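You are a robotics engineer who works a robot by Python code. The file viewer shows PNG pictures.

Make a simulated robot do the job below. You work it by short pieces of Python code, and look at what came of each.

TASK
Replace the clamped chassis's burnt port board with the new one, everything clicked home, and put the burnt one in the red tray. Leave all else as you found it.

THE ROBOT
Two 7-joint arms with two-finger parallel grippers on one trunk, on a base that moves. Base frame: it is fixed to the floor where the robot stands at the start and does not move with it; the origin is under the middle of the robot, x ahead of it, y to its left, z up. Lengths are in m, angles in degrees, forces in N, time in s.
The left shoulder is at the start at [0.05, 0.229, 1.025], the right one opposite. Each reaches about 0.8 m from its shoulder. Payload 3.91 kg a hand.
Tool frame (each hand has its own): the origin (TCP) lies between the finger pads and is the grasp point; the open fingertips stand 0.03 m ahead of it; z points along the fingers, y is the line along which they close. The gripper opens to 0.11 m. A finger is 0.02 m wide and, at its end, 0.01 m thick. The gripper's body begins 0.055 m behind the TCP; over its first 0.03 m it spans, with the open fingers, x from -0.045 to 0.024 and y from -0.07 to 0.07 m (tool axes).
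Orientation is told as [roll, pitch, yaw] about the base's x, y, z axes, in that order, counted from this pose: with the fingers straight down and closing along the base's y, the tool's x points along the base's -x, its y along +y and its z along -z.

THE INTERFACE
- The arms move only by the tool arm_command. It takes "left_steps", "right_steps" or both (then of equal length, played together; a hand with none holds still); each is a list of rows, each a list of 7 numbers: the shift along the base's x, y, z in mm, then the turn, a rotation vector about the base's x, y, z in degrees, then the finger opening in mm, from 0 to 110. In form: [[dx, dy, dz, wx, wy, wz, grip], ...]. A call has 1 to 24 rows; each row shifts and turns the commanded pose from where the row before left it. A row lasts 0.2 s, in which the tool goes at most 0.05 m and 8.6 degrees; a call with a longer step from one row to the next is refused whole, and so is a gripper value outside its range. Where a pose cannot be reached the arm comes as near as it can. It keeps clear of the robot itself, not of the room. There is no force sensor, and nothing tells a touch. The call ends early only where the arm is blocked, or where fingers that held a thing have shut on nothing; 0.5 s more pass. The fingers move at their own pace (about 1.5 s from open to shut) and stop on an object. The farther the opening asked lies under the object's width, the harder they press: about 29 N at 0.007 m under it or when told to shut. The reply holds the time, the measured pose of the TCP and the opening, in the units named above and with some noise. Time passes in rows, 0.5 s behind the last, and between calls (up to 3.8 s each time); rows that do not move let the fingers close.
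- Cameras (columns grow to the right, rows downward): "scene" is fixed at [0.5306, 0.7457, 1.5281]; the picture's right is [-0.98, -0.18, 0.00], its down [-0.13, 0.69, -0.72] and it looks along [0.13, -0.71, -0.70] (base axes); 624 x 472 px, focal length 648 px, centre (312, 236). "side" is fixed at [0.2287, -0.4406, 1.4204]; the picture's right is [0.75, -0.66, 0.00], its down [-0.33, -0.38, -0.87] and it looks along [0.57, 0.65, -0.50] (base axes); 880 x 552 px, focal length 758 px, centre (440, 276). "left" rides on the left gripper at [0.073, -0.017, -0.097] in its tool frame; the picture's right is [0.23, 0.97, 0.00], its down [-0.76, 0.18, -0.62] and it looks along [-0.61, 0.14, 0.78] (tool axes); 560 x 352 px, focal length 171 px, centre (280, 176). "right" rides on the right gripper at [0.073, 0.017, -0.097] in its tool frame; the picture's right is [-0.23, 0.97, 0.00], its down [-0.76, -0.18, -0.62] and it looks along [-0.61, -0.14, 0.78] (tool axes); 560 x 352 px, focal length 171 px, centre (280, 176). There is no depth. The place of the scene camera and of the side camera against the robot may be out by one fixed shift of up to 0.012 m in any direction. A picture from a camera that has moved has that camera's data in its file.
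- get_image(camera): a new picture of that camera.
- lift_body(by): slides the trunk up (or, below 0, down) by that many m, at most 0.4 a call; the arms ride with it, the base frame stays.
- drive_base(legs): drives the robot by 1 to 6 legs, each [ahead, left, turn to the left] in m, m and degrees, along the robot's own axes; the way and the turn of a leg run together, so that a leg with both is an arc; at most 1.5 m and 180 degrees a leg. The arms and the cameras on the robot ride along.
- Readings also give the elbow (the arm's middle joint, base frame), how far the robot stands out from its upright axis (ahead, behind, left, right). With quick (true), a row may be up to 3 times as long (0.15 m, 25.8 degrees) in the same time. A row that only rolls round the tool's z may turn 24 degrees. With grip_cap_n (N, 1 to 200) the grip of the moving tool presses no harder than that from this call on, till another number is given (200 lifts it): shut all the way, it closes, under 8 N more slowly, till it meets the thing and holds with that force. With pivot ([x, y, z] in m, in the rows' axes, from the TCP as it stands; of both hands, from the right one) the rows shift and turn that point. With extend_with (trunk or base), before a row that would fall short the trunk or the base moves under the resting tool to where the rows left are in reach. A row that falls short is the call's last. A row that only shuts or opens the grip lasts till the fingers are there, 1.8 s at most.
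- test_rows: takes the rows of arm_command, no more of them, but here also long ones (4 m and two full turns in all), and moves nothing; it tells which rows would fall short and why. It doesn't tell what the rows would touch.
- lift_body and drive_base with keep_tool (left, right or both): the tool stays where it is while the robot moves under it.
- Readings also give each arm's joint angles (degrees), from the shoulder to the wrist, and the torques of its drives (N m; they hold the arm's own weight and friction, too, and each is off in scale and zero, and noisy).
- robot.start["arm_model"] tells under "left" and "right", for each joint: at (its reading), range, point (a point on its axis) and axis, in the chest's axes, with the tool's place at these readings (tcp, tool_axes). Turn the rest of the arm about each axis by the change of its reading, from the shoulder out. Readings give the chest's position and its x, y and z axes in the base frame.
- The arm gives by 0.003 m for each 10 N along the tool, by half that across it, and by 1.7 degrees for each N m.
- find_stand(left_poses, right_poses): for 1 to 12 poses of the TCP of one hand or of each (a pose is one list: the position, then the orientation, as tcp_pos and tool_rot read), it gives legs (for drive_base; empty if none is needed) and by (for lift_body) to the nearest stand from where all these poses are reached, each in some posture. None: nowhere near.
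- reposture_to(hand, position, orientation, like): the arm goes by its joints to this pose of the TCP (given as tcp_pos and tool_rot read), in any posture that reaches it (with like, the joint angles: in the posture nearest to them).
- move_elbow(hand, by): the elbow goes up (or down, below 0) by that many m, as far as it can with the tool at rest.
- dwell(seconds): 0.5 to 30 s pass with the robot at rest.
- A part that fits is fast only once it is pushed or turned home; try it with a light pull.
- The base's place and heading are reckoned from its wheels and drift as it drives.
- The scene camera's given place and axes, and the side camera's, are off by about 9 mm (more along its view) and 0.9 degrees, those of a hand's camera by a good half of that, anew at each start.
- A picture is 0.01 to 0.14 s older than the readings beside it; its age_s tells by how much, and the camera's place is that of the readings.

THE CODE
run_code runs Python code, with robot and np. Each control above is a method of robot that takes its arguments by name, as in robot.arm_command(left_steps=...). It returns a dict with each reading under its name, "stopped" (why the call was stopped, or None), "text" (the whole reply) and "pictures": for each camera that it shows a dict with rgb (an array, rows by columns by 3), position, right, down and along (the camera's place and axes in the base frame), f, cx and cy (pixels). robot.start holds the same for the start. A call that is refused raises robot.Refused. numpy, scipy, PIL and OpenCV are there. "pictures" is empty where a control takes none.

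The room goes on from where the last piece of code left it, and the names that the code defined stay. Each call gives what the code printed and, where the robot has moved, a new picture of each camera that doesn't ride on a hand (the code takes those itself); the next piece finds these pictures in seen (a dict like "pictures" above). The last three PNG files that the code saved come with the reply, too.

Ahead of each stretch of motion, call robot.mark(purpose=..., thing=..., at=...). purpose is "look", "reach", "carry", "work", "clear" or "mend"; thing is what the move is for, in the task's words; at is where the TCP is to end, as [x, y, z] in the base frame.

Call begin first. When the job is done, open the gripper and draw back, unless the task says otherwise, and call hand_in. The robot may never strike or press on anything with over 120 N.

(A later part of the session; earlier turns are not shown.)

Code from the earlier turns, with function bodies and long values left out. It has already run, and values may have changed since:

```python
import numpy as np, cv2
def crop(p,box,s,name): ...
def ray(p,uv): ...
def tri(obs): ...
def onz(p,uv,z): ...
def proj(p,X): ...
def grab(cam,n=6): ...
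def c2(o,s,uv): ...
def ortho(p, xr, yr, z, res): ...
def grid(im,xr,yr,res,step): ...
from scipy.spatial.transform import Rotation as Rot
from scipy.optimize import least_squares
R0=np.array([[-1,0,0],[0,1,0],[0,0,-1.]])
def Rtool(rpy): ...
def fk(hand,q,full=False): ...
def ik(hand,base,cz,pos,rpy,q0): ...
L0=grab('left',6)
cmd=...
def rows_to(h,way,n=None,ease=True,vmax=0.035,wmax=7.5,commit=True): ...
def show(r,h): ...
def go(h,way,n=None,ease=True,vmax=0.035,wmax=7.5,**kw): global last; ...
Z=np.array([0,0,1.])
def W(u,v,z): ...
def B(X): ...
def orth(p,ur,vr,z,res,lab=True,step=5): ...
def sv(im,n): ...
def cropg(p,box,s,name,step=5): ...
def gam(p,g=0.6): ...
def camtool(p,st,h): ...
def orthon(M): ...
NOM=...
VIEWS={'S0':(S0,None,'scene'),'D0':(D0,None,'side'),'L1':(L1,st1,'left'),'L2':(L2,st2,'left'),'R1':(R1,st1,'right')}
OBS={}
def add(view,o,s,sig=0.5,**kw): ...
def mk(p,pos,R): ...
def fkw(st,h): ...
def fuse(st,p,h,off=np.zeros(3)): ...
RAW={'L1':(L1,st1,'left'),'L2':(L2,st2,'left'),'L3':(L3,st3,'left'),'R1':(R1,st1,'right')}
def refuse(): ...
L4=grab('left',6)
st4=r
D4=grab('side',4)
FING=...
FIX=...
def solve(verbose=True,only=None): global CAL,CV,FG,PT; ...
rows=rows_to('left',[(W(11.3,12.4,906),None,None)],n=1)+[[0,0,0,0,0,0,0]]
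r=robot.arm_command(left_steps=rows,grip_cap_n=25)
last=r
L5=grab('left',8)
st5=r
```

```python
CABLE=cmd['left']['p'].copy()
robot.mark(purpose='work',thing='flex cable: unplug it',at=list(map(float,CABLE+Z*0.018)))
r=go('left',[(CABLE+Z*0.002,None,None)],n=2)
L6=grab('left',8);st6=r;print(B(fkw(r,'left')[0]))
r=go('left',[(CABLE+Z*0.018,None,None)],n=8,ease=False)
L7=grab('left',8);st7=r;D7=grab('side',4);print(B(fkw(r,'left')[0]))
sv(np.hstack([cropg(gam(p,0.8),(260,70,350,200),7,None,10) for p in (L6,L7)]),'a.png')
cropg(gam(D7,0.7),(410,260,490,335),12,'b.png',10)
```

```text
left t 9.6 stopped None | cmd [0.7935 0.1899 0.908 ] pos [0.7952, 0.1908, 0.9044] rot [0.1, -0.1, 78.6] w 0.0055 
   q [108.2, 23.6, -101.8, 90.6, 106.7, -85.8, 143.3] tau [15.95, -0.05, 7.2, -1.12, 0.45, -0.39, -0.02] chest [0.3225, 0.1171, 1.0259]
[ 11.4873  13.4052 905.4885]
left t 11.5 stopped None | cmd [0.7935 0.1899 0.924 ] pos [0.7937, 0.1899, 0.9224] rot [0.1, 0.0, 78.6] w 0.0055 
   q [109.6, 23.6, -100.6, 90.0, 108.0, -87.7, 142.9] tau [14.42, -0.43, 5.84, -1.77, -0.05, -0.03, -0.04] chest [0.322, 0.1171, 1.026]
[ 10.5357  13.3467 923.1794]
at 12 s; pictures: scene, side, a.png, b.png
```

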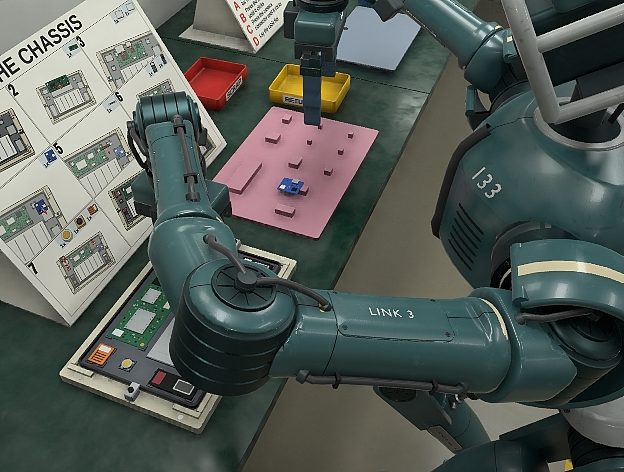

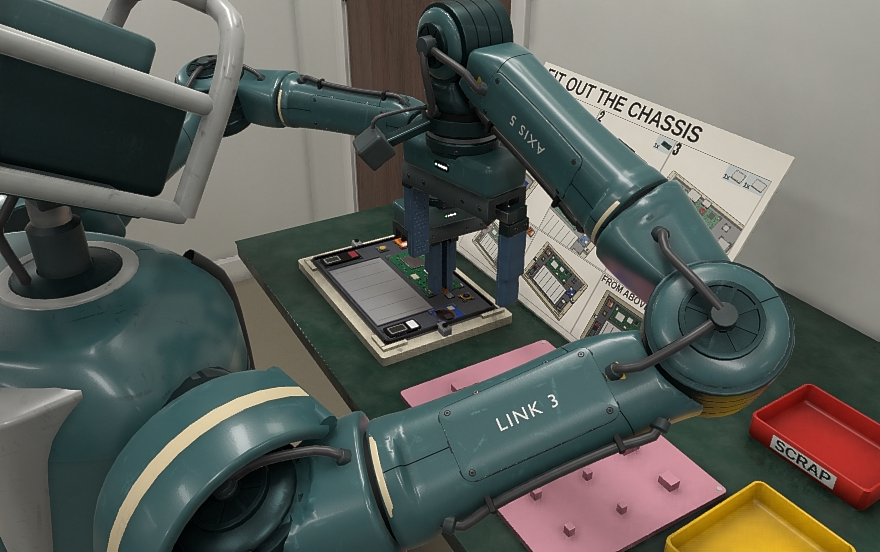

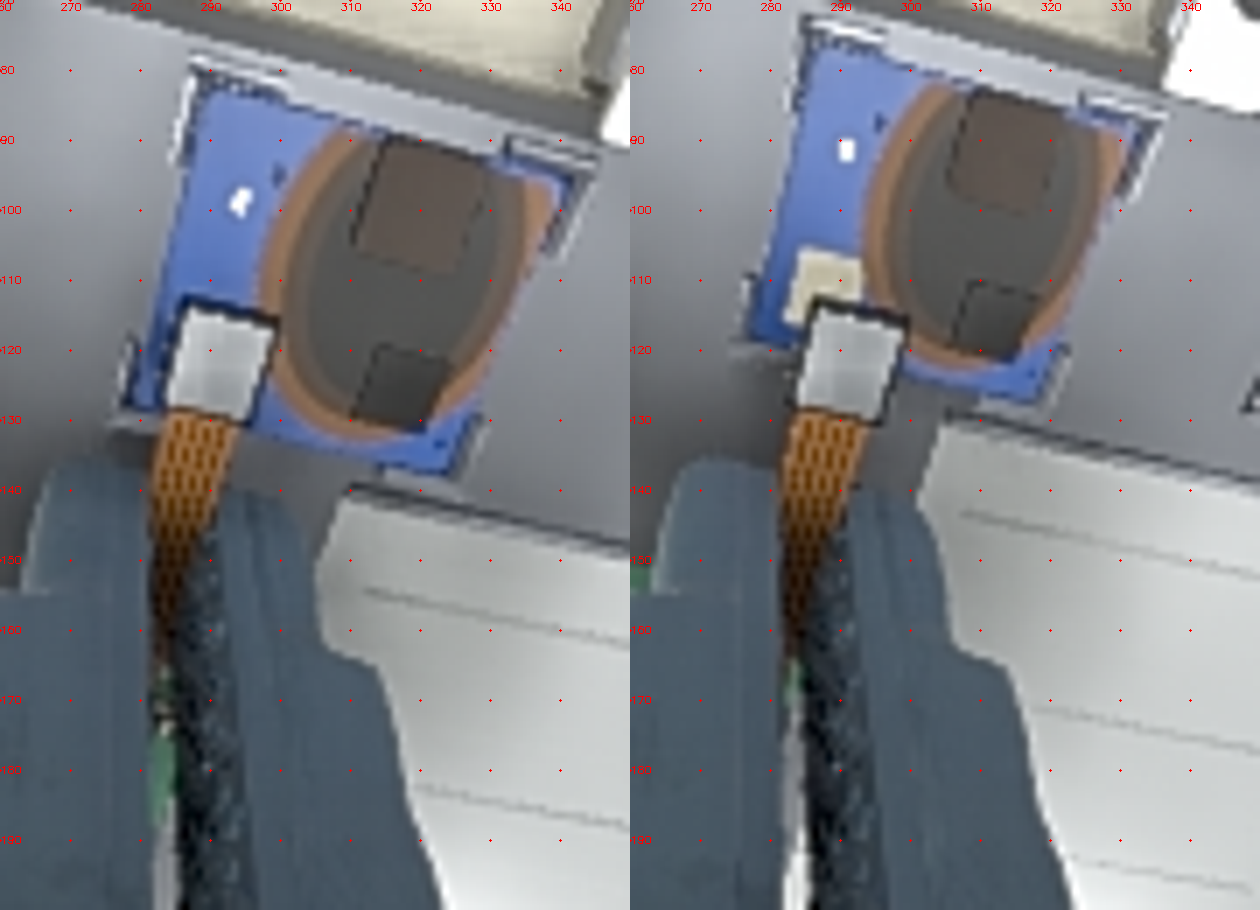

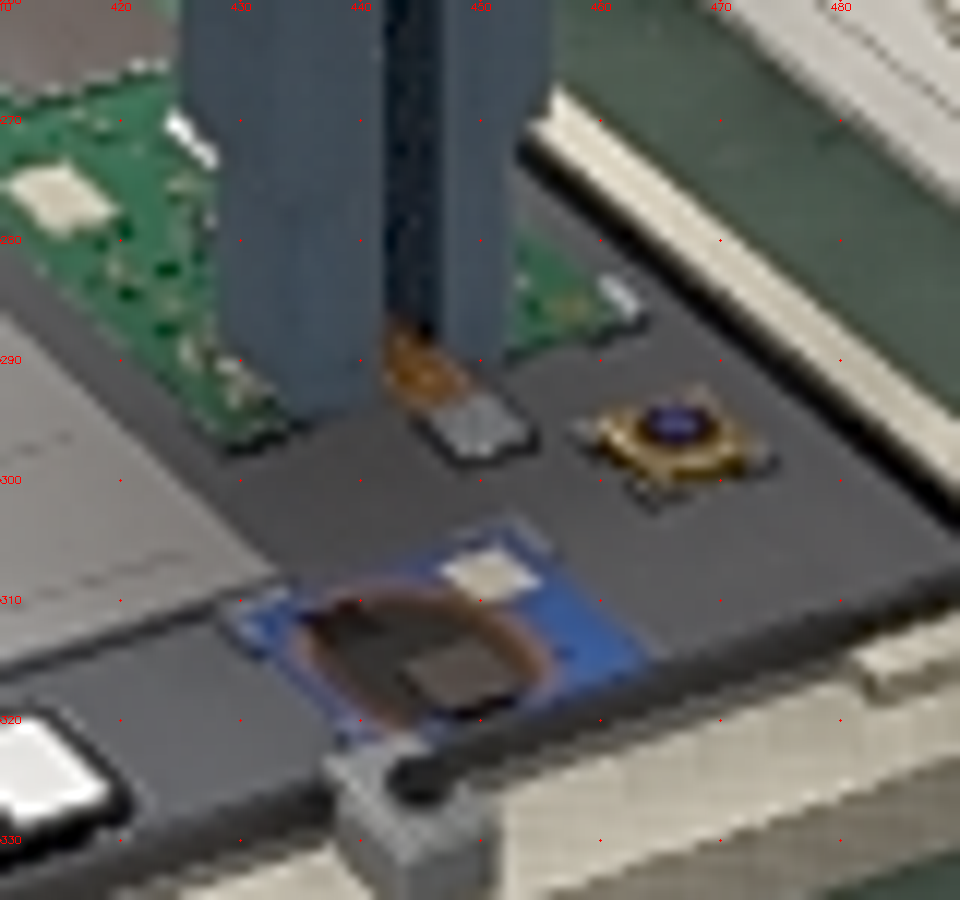

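```python
def both(lr,rr,ldelay=0,rdelay=0,lg=None,rg=None,test=False,**kw):
    global last
    lr=[[0]*6+[lg if lg is not None else lr[0][6]]]*ldelay+lr;rr=[[0]*6+[rg if rg is not None else rr[0][6]]]*rdelay+rr
    n=max(len(lr),len(rr));lr=lr+[[0]*6+[lr[-1][6]]]*(n-len(lr));rr=rr+[[0]*6+[rr[-1][6]]]*(n-len(rr))
    if test: return robot.test_rows(left_steps=lr,right_steps=rr)['text']
    r=robot.arm_command(left_steps=lr,right_steps=rr,**kw);last=r;show(r,'left');show(r,'right');return r
lw=[([0.793,0.215,0.955],None,None),([0.78,0.45,0.965],None,None)]
rw=[(W(2.7,-19.5,965),[0,0,-101.5],44)]
t=both(rows_to('left',lw,commit=False),rows_to('right',rw,commit=False),rdelay=1,test=True);print(t)
if 'every row' in t:
    robot.mark(purpose='reach',thing='burnt port board (left hand holds the flex cable aside)',at=list(map(float,W(2.7,-19.5,905))))
    r=both(rows_to('left',lw),rows_to('right',rw),rdelay=1)
    R2=grab('right',8);sr2=r;S2=grab('scene',4);D8=grab('side',4);L8=grab('left',4)
    cropg(R2,(130,0,430,220),5,'a.png',10)
```

```text
every row is in reach
left t 15.4 stopped None | cmd [0.78  0.45  0.965] pos [0.7793, 0.4501, 0.9646] rot [0.1, 0.0, 78.6] w 0.0055 
   q [117.0, 59.5, -102.9, 94.9, 104.5, -99.5, 113.7] tau [11.38, -3.73, 5.69, -1.36, -0.12, 0.03, -0.01] chest [0.3202, 0.1176, 1.026]
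right t 15.4 stopped None | cmd [0.7788 0.1604 0.965 ] pos [0.7783, 0.1609, 0.9653] rot [-0.2, 0.2, -101.6] w 0.0436 
   q [115.0, 4.0, -100.4, 75.4, -63.6, 88.5, -9.6] tau [19.01, 2.28, 5.03, -1.53, -0.14, -0.13, -0.04] chest [0.3202, 0.1176, 1.026]
at 15 s; pictures: scene, side, a.png
```

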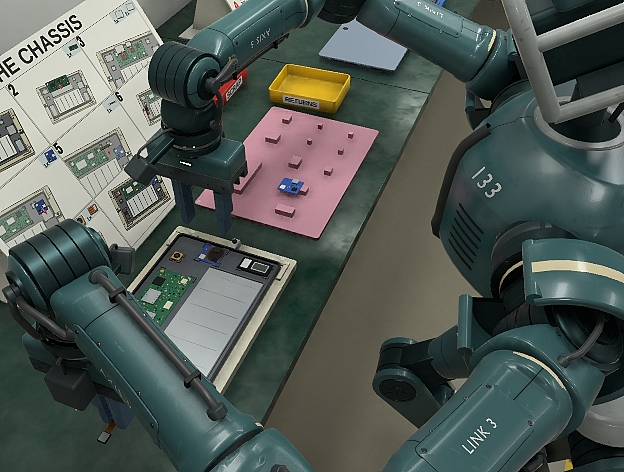

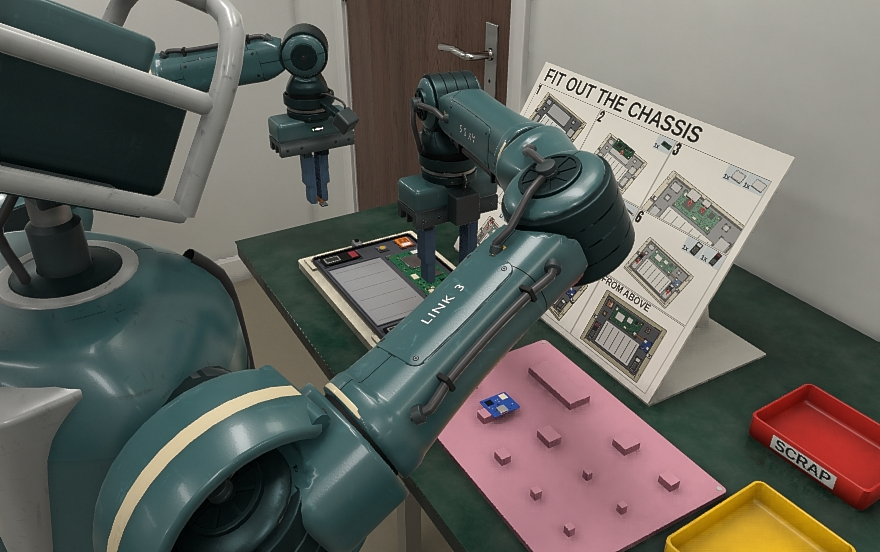

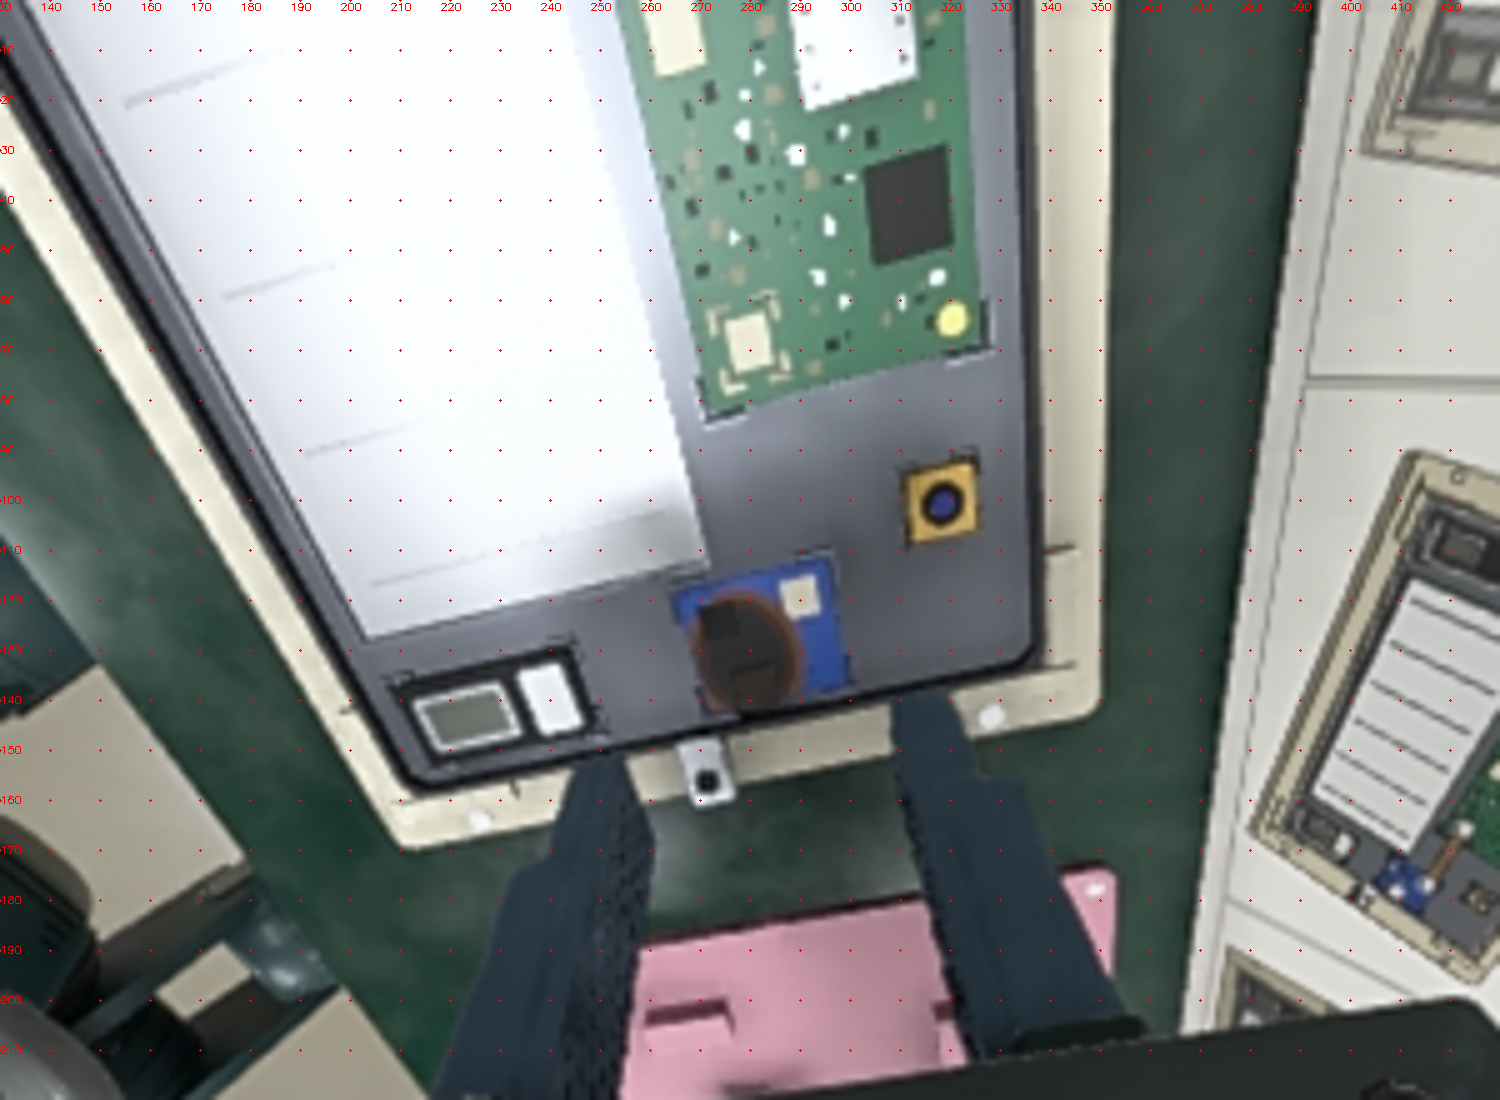

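```python
add('R2',(130,0),5,lens=(942,503),clamp=(708,781),gold1=(953,318),spw=(551,698),spg=(464,717),b1=(709,566),b2=(367,639),bsock=(799,596),bchip=(716,620),msock=(748,343))
add('L7',(260,70),7,bchip=(997-630,321))
add('L4',(210,70),6,bchip=(651,329))
add('L3',(170,20),5,bchip=(710,462))
add('D0',(410,260),12,bsock=(489,575))
add('L7',(260,70),7,bsock=(825-630,289))
for k in [k for k in OBS if k[0]=='L7']: del OBS[k]
RAW['R2']=(R2,sr2,'right')
FING+=[('right',1,1,.0436,c2((130,0),5,(891,699))),('right',-1,1,.0436,c2((130,0),5,(626,752))),('right',-1,-1,.0436,c2((130,0),5,(655,842)))]
refuse();solve(only=['portconn','mainconn','b1','gold1','lens','bsock','bchip'])
sv(np.hstack([orth(gam(CV[k],.8),(-25,30),(-45,5),876.5,0.08) for k in('R2','L4')]),'a.png')
cropg(gam(S2,.7),(165,195,255,300),10,'b.png',10)
```

```text
L1 [ -62.1  161.2 1041.8] [ -61.6  161.7 1041.2] [ 0.    0.1  -0.03] [0.0, 0.1, 0.0]
L2 [  7.5  20.2 973.6] [  7.6  19.3 974.8] [ 0.22  0.07 78.6 ] [0.2, 0.0, 78.6]
L3 [ 13.6  12.2 934.9] [ 13.1  12.4 934.7] [ 0.28 -0.01 78.53] [0.3, 0.0, 78.5]
L4 [ 12.6  13.2 905. ] [ 12.6  13.3 904.6] [ 0.22 -0.08 78.58] [0.2, 0.0, 78.6]
R1 [ -88.  -193.9 1077.8] [ -87.9 -193.6 1078.2] [0.05 0.06 0.01] [0.0, 0.1, 0.0]
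R2 [  2.6 -18.9 965.5] [  2.5 -19.2 965.1] [  -0.15    0.15 -101.61] [-0.2, 0.2, -101.6]
cal [-7.35 -0.79  9.24 -0.18 -0.1  -0.11  4.36 -2.02 -0.87  0.04 -0.01 -0.18 -0.34  0.93 -0.04] 
sd  [0.47 0.38 0.52 0.14 0.19 0.11 0.55 0.44 0.59 0.14 0.19 0.12 0.1  0.13 0.3 ]
S0 [-4.82  0.49 -4.64  0.22  0.23  0.49] 
D0 [ 1.3   0.46 -6.19 -0.54  0.37 -0.47] 
L1 [ 0.07  0.01 -0.05  0.01 -0.01  0.  ] [ -61.71  161.57 1041.36]
L2 [-0.08  0.12  0.01  0.01  0.01  0.02] [  7.49  19.72 974.37]
R1 [ 0.01 -0.14  0.02 -0.   -0.   -0.01] [ -87.91 -193.87 1078.11]
L3 [-0.18 -0.   -0.22 -0.    0.   -0.03] [ 13.12  12.29 934.53]
L4 [ 0.3   0.12  0.21 -0.    0.    0.02] [ 12.87  13.44 904.97]
R2 [-0.1  -0.11  0.06 -0.02  0.01 -0.01] [  2.46 -19.19 965.32]
rms 0.5152512565215758 [(('R1', 'b1'), array([-2.4,  0. ])), (('R2', 'b1'), array([-1.1, -3.6]))]
fing [-0.3  0.   0.1 -0.  -0.2  0.3 -0.2 -0.5  0.2 -0.4  0.2 -0.7  0.2 -0.2 -0.1  0.   0.5 -0.6  0.8  0.1  0.2 -1.3  0.4 -2.  -0.4  1.2  0.   1.1 -1.   0.2 -0.9
  0.7  0.9  0.2 -0.9  0.  -0.7 -0.6  0.3  0.2  0.9 -0.9]
b1 [ -5.74   1.27 875.14] [0.33 0.36 0.7 ]
bchip [ -7.06 -12.4  876.13] [0.41 0.41 1.07]
bsock [ 12.36 -11.13 876.59] [0.53 0.55 0.88]
gold1 [ 49.55  32.94 876.22] [0.33 0.36 0.74]
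lens [ 44.5    1.81 878.64] [0.31 0.32 0.72]
mainconn [ 12.24  38.1  878.55] [0.34 0.42 0.71]
portconn [ 12.36 -11.4  878.83] [0.31 0.33 0.71]
at 15 s; pictures: a.png, b.png
```

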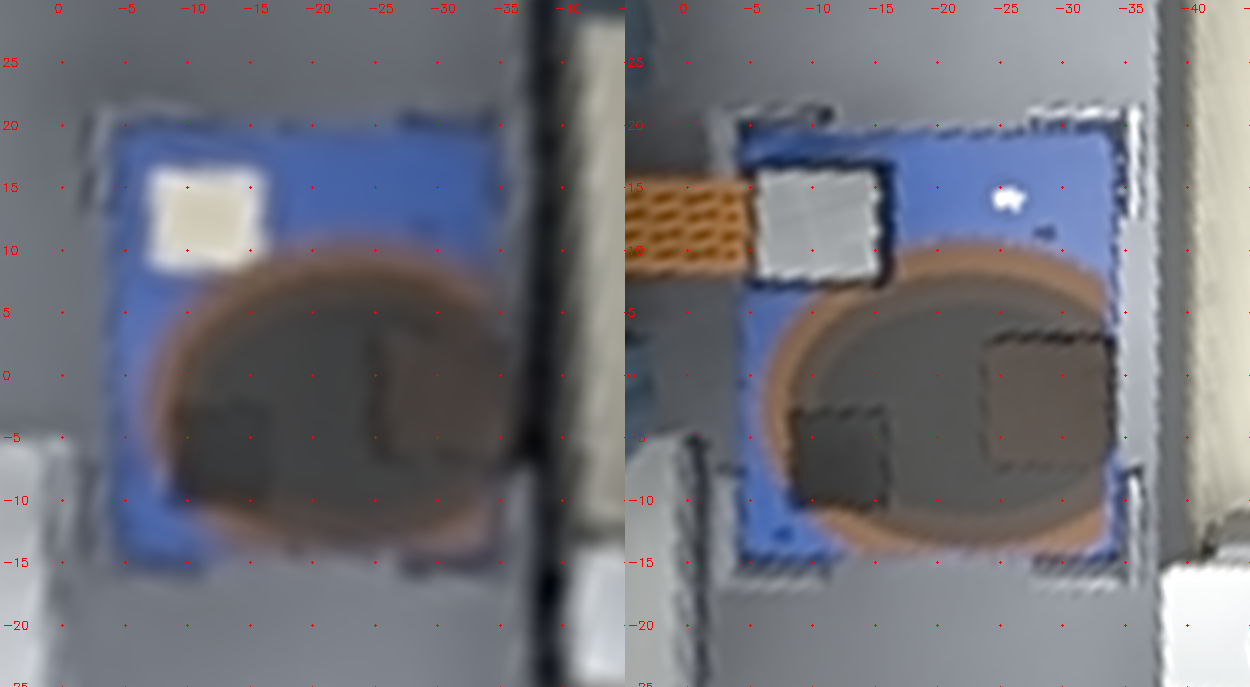

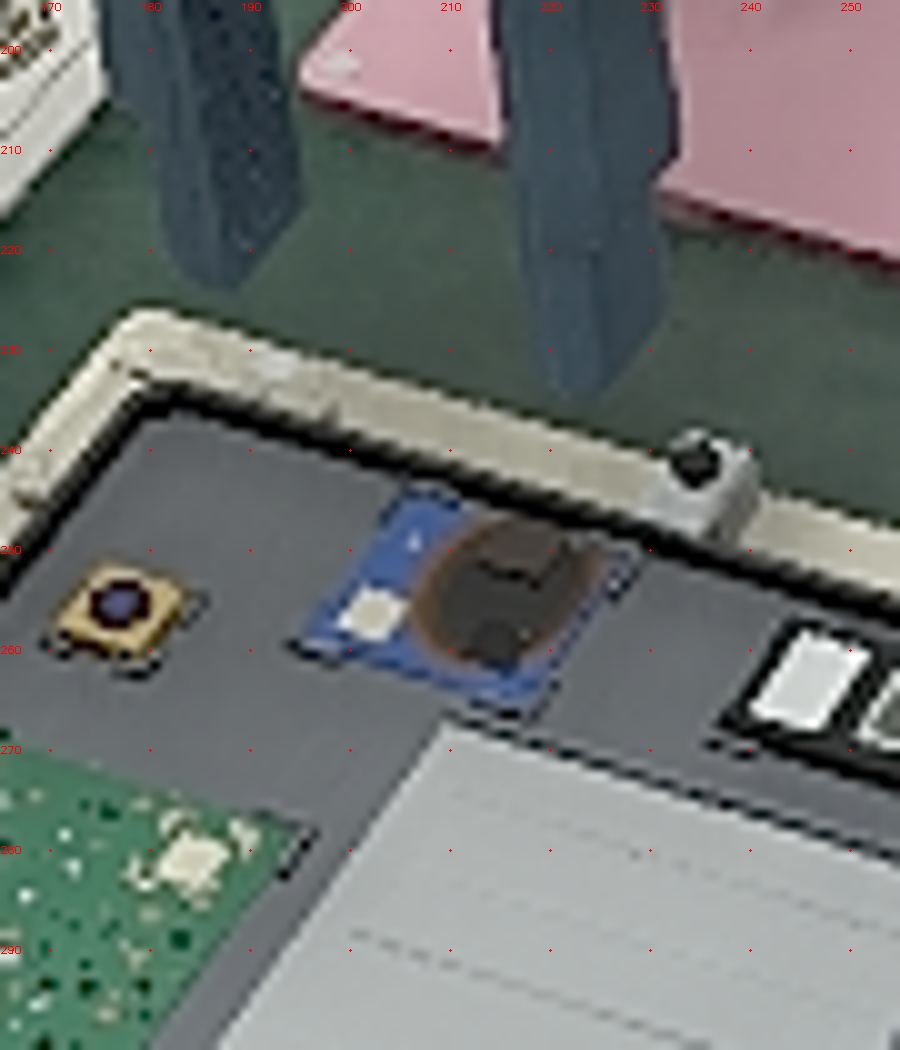

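```python
r=go('right',[(W(2.7,-19.6,912),[0.15,-0.15,-101.4],36.6)],vmax=0.018)
R3=grab('right',8);sr3=r;S3=grab('scene',4);print(B(fkw(r,'right')[0]),B(fkw(sr2,'right')[0]))
cropg(gam(R3,.8),(180,40,380,210),6,'a.png',10)
cropg(gam(S3,.7),(165,215,255,300),11,'b.png',10)
```

```text
right t 17.0 stopped None | cmd [0.7787 0.1603 0.912 ] pos [0.7784, 0.1621, 0.9128] rot [0.1, -0.3, -101.6] w 0.0363 
   q [110.6, 4.0, -103.4, 78.6, -67.4, 83.4, -7.6] tau [19.35, 1.94, 5.41, -1.28, -0.07, -0.15, 0.02] chest [0.3203, 0.1176, 1.026]
[  1.4925 -18.205  911.6026] [  1.7821 -19.193  964.6125]
at 17 s; pictures: scene, side, a.png, b.png
```

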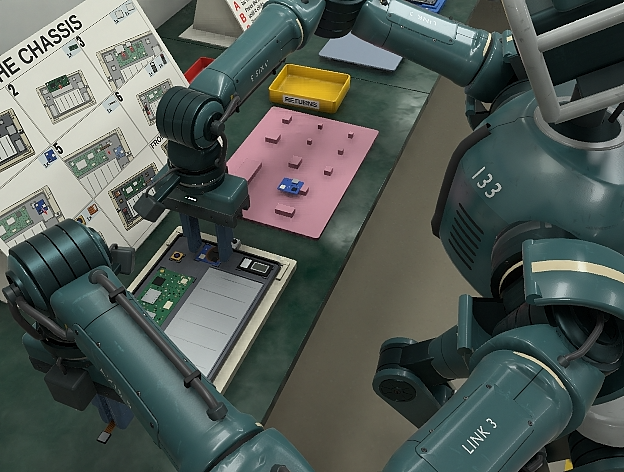

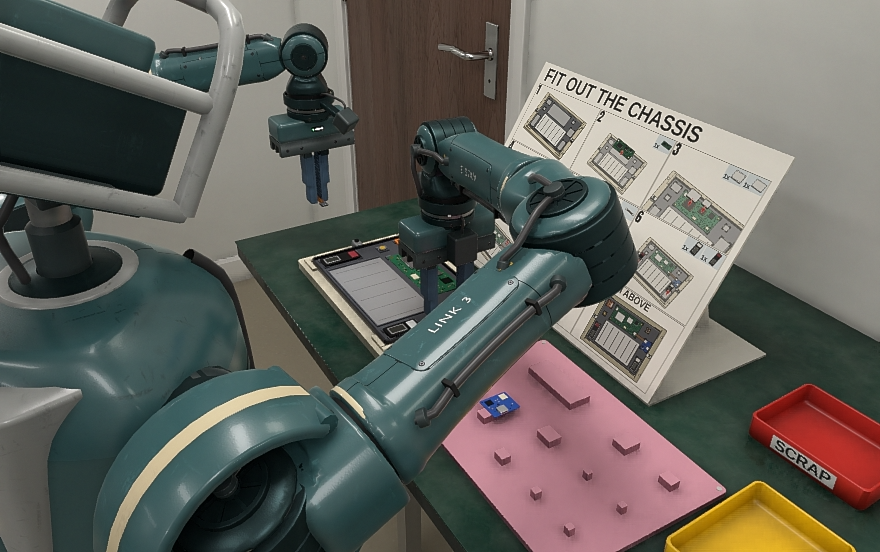

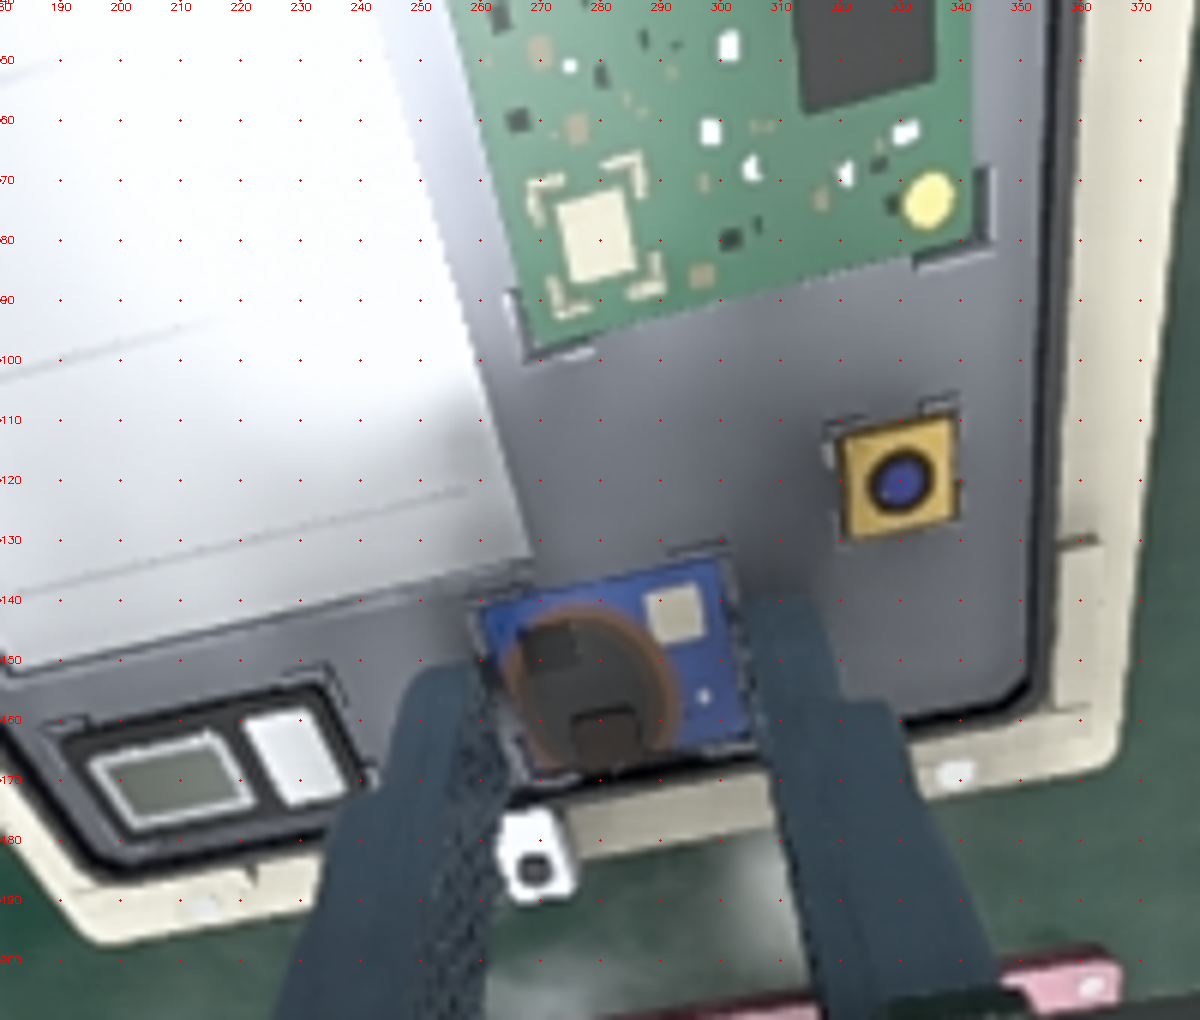

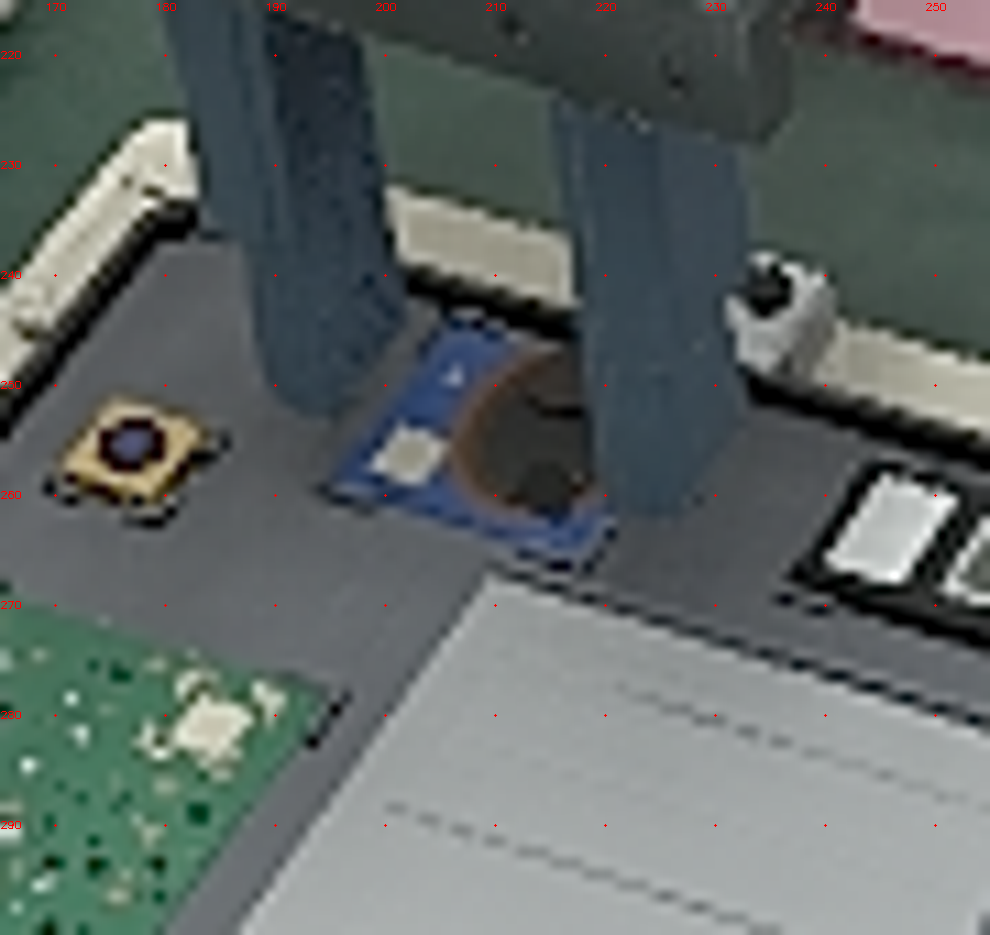

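```python
add('R3',(180,40),6,lens=(901,480),clamp=(534,870),gold1=(928,200),spw=(294,757),spg=(171,781),bsock=(674,613),bchip=(549,647),msock=(596,236),bw=(703,696))
add('L4',(210,70),6,bw=(511,168));add('L3',(170,20),5,bw=(610,348))
add('S0',(165,195),10,bsock=(372,614),msock=(193,860),bw=(414,541))
for k in [k for k in OBS if k[1]=='b1']: del OBS[k]
RAW['R3']=(R3,sr3,'right')
FIX+=[('S0','R2',1,1,.0436,c2((165,195),10,(236,292))),('S0','R2',1,-1,.0436,c2((165,195),10,(303,208))),('S0','R3',1,1,.0363,c2((165,215),11,(340,418))),('S0','R3',1,-1,.0363,c2((165,215),11,(407,322)))]
refuse();solve(only=['portconn','mainconn','gold1','lens','bsock','bchip','msock','bw'])
sv(np.hstack([orth(gam(CV[k],.8),(-25,30),(-45,5),876,0.08) for k in('R3','L4')]),'a.png')
```

```text
L1 [ -62.1  161.2 1041.8] [ -61.6  161.7 1041.2] [ 0.    0.1  -0.03] [0.0, 0.1, 0.0]
L2 [  7.5  20.2 973.6] [  7.6  19.3 974.8] [ 0.22  0.07 78.6 ] [0.2, 0.0, 78.6]
L3 [ 13.6  12.2 934.9] [ 13.1  12.4 934.7] [ 0.28 -0.01 78.53] [0.3, 0.0, 78.5]
L4 [ 12.6  13.2 905. ] [ 12.6  13.3 904.6] [ 0.22 -0.08 78.58] [0.2, 0.0, 78.6]
R1 [ -88.  -193.9 1077.8] [ -87.8 -193.5 1078.4] [0.05 0.06 0.01] [0.0, 0.1, 0.0]
R2 [  2.6 -18.9 965.5] [  2.7 -19.  965.3] [  -0.15    0.15 -101.61] [-0.2, 0.2, -101.6]
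R3 [  2.7 -17.7 912.8] [  2.4 -18.  912.3] [   0.05   -0.26 -101.59] [0.1, -0.3, -101.6]
cal [-7.37 -0.79  9.43 -0.18 -0.15 -0.11  4.19 -2.09 -0.72  0.01 -0.02 -0.19 -0.4   0.87 -0.03] 
sd  [0.46 0.37 0.51 0.13 0.19 0.11 0.51 0.42 0.56 0.14 0.18 0.11 0.1  0.12 0.3 ]
S0 [-6.03  0.77 -2.66  0.3   0.14  0.49] 
D0 [ 2.11  1.14 -6.63 -0.53  0.38 -0.47] 
L1 [ 0.07  0.02 -0.04  0.01 -0.01  0.  ] [ -61.72  161.58 1041.37]
L2 [-0.    0.17  0.06  0.02  0.    0.02] [  7.55  19.78 974.42]
R1 [-0.04 -0.09  0.02 -0.    0.01 -0.01] [ -87.87 -193.73 1078.25]
L3 [-0.08  0.07 -0.13  0.    0.   -0.04] [ 13.2   12.38 934.62]
L4 [ 0.33  0.23  0.33 -0.    0.    0.02] [ 12.88  13.56 905.1 ]
R2 [-0.16 -0.07 -0.12 -0.02  0.01 -0.02] [  2.49 -19.07 965.28]
R3 [-0.08 -0.36 -0.08 -0.01  0.01  0.02] [  2.48 -18.3  912.41]
rms 0.39656547789864716 []
fing [-0.2  0.1  0.1 -0.3 -0.2  0.3 -0.1 -0.7  0.4 -0.3  0.1 -0.6  0.2 -0.4 -0.3 -0.   0.2 -0.9  0.6 -0.1  0.  -1.6  0.3 -2.  -0.4  0.9  0.2  1.2 -1.3  0.1 -1.
  0.6  0.8 -0.1 -1.   0.2 -0.6 -0.5  0.3  0.4  1.1 -0.8 -0.8 -0.3  0.3 -1.6 -1.2 -0.3  0.3 -1.2]
bchip [ -6.77 -12.37 876.74] [0.34 0.32 0.77]
bsock [ 12.42 -11.   876.93] [0.36 0.44 0.74]
bw [ 14.23 -25.62 877.03] [0.31 0.32 0.75]
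gold1 [ 49.55  32.99 876.51] [0.3  0.3  0.67]
lens [ 44.57   1.98 878.81] [0.28 0.29 0.64]
mainconn [ 12.33  38.21 878.77] [0.33 0.39 0.67]
msock [ 12.25  37.91 876.84] [0.36 0.43 1.27]
portconn [ 12.45 -11.25 879.06] [0.29 0.32 0.67]
at 17 s; pictures: a.png
```

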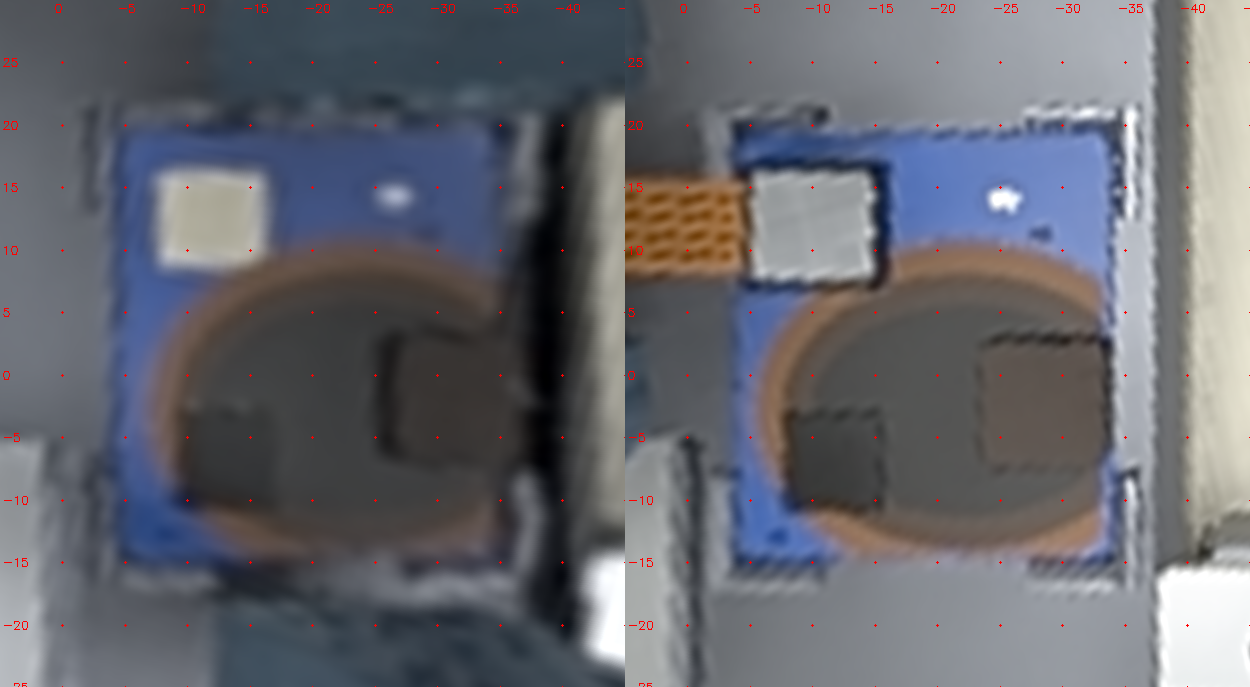

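```python
from scipy.ndimage import map_coordinates, gaussian_filter
def feat(p,s1=0.8,s2=4):
    g=np.log(np.asarray(p['rgb']).astype(float)+25)
    return np.stack([gaussian_filter(g[...,c],s1)-gaussian_filter(g[...,c],s2) for c in range(3)],-1)
def polymask(polys,shape=(352,560)):
    m=np.zeros(shape,np.uint8)
    for P_ in polys: cv2.fillPoly(m,[np.round(np.array(P_)).astype(np.int32)],1)
    return m>0
def camof(p,h,T,Rt): q=mk(p,T+Rt@CAL[h][0],Rt@CAL[h][1]);q['T']=T;q['Rt']=Rt;return q
def rotread(p,st,h):
    Rc=orthon(np.array([p['right'],p['down'],p['along']]).T)@NOM[h][1].T
    return orthon(Rc+Rtool(st[h+'_tool_rot']))
def vo(ref,regs,p,st,h,T0,rsig=0.06):
    Xs=[];F=[];fr=feat(ref);fp=feat(p)
    for poly,z in regs:
        yy,xx=np.nonzero(polymask([poly]))
        d=ref['along']+np.outer((xx+.5-ref['cx'])/ref['f'],ref['right'])+np.outer((yy+.5-ref['cy'])/ref['f'],ref['down'])
        Xs.append(ref['position']+d*((z/1000-ref['position'][2])/d[:,2])[:,None]);F.append((yy,xx))
    X=np.vstack(Xs);yy=np.concatenate([f[0] for f in F]);xx=np.concatenate([f[1] for f in F]);Rr=rotread(p,st,h)
    x=np.zeros(6)
    for s1,s2 in((2,8),(0.8,4)):
        a=feat(ref,s1,s2)[yy,xx];fp=feat(p,s1,s2)
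        def cam(x): return camof(p,h,T0+x[:3]/1000,Rot.from_rotvec(np.radians(x[3:])).as_matrix()@Rr)
        def res(x):
            uv=proj(cam(x),X)-.5
            b=np.stack([map_coordinates(fp[...,c],[uv[:,1],uv[:,0]],order=1,mode='nearest') for c in range(3)],-1)
            return np.r_[((b-a)/0.15).ravel(),x[3:]/rsig]
        s=least_squares(res,x,loss='soft_l1',f_scale=1,diff_step=None,x_scale=[1,1,1,.3,.3,.3]);x=s.x
    c=cam(x);print('  vo',B(c['T']).round(2),Rot.from_matrix(c['Rt']@R0.T).as_euler('xyz',degrees=True).round(2),'rms',round(float(np.sqrt((s.fun**2).mean())*.15),3),'of',round(float(a.std()),3));return c
REF_R=CV['R3'];REG_R=[([(255,25),(342,15),(343,80),(268,98)],876.6),([(316,106),(343,104),(343,132),(318,134)],877.5),([(188,160),(234,151),(238,170),(230,178),(198,182)],878),([(345,105),(368,105),(366,165),(345,165)],875)]
BP=W(2.8,-20.2,903.8)
r=go('right',[(BP,None,None)],n=5)
R4=grab('right',8);sr4=r;S4=grab('scene',4);print(B(fkw(r,'right')[0]))
c4=vo(REF_R,REG_R,R4,r,'right',fkw(r,'right')[0]+[.001,0,.001])
cropg(gam(R4,.7),(230,110,340,200),10,'a.png',10)
cropg(gam(S4,.7),(175,230,245,285),14,'b.png',10)
```

```text
right t 18.1 stopped None | cmd [0.7787 0.1596 0.9038] pos [0.7788, 0.1611, 0.9087] rot [0.0, -0.2, -101.6] w 0.0365 
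   q [110.2, 4.2, -103.6, 78.9, -67.8, 82.8, -7.6] tau [13.69, 1.32, 3.1, -0.75, -0.5, 0.01, -0.07] chest [0.3199, 0.1175, 1.0262]
[  2.2613 -18.4943 907.4801]
  vo [  2.75 -18.31 908.68] [   0.06   -0.08 -101.58] rms 0.027 of 0.181
at 18 s; pictures: scene, side, a.png, b.png
```

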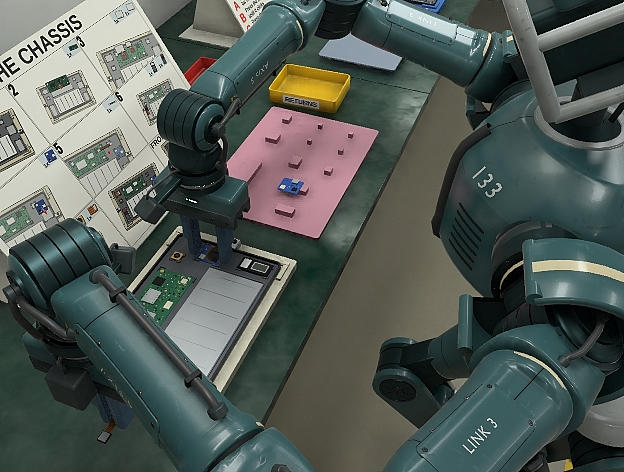

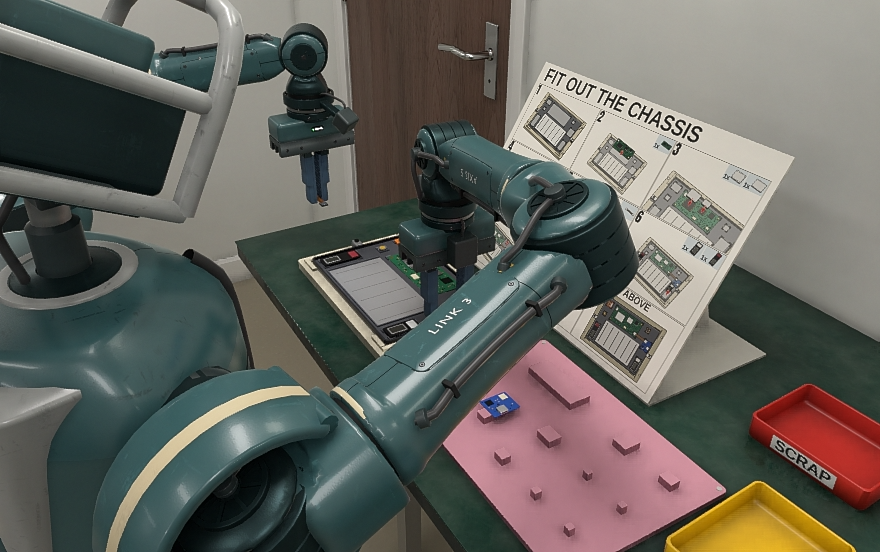

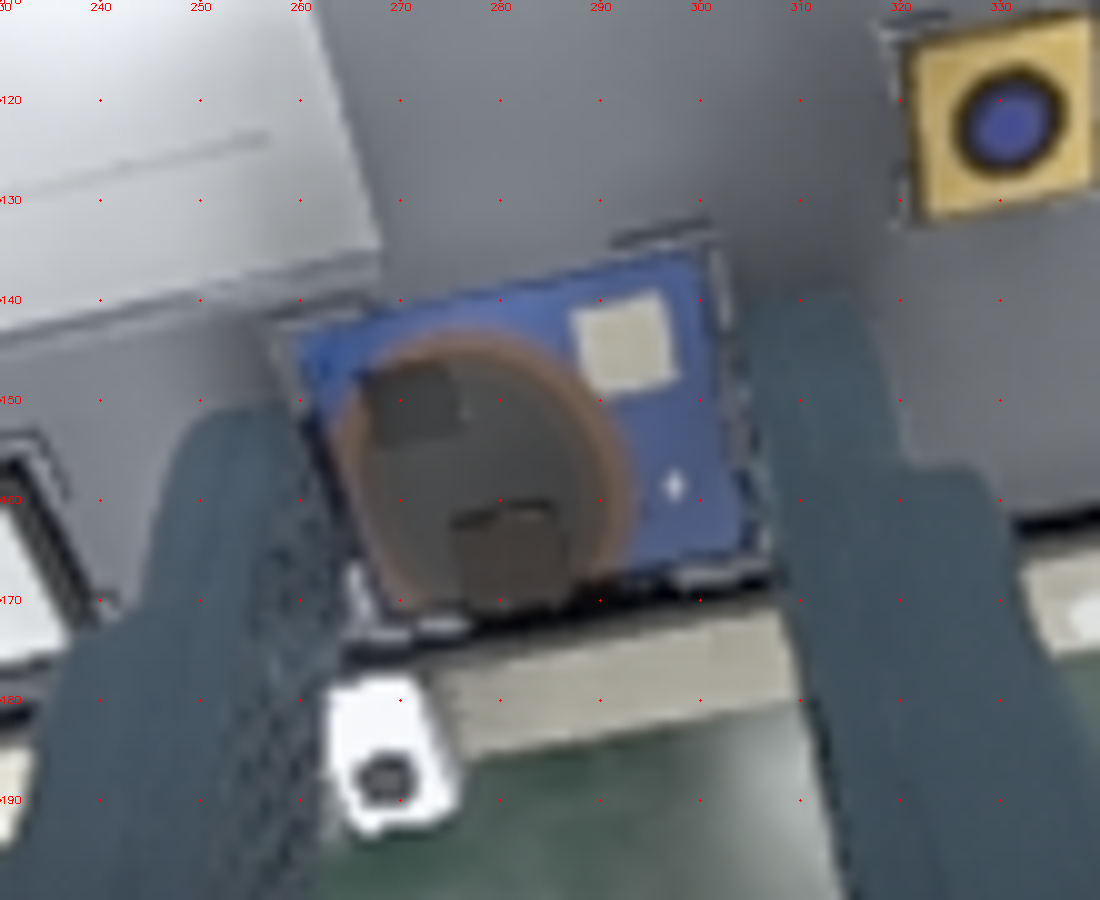

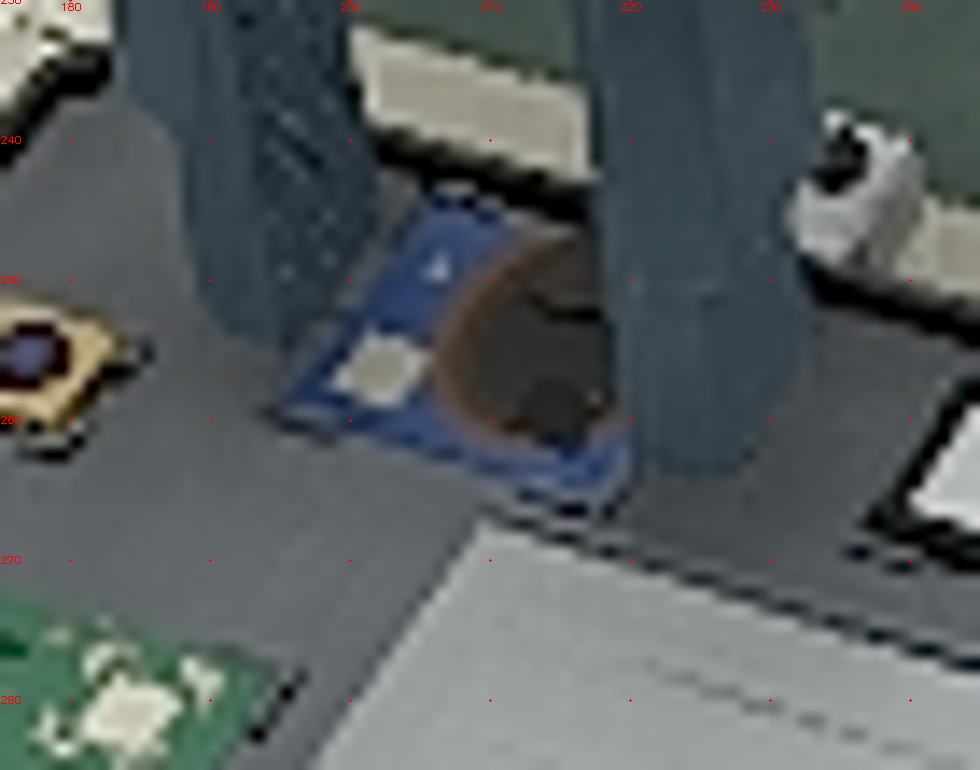

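```python
REF_L=CV['L4'];REG_L=[([(228,110),(256,116),(252,140),(228,140)],877.5),([(224,150),(243,155),(238,195),(224,195)],876.6),([(375,102),(430,116),(412,152),(355,140)],878),([(212,48),(262,56),(262,76),(212,70)],876.5),([(350,62),(378,66),(364,96),(342,92)],880)]
cl={}
for k,p,st in[('L5',L5,st5),('L6',L6,st6),('L7',L7,st7)]: cl[k]=vo(REF_L,REG_L,p,st,'left',fkw(st,'left')[0])
def lab(im,t): cv2.putText(im,t,(30,40),0,0.7,(255,255,0),2);return im
f=lambda c,t:lab(orth(gam(c,.7),(-21,26),(-42,3),876.7,0.1),t)
sv(np.vstack([np.hstack([f(CV['L4'],'L4'),f(cl['L5'],'L5'),f(cl['L7'],'L7')]),np.hstack([f(CV['R3'],'R3'),f(c4,'R4'),f(CV['L1'],'L1')])]),'a.png')
def withim(c,p): q=dict(c);q['rgb']=p['rgb'];return q
sv(np.hstack([f(withim(CV['S0'],S2),'S2'),f(withim(CV['S0'],S4),'S4'),f(withim(CV['D0'],D7),'D7')]),'b.png')
cropg(gam(R4,.9),(255,55,355,140),11,'c.png',10)
```

```text
vo [ 12.39  13.11 905.09] [ 0.12 -0.02 78.6 ] rms 0.038 of 0.247
  vo [ 12.34  13.1  905.16] [ 0.08 -0.06 78.6 ] rms 0.038 of 0.247
  vo [ 10.98  13.44 922.84] [ 0.06  0.06 78.61] rms 0.058 of 0.247
at 18 s; pictures: a.png, b.png, c.png
```

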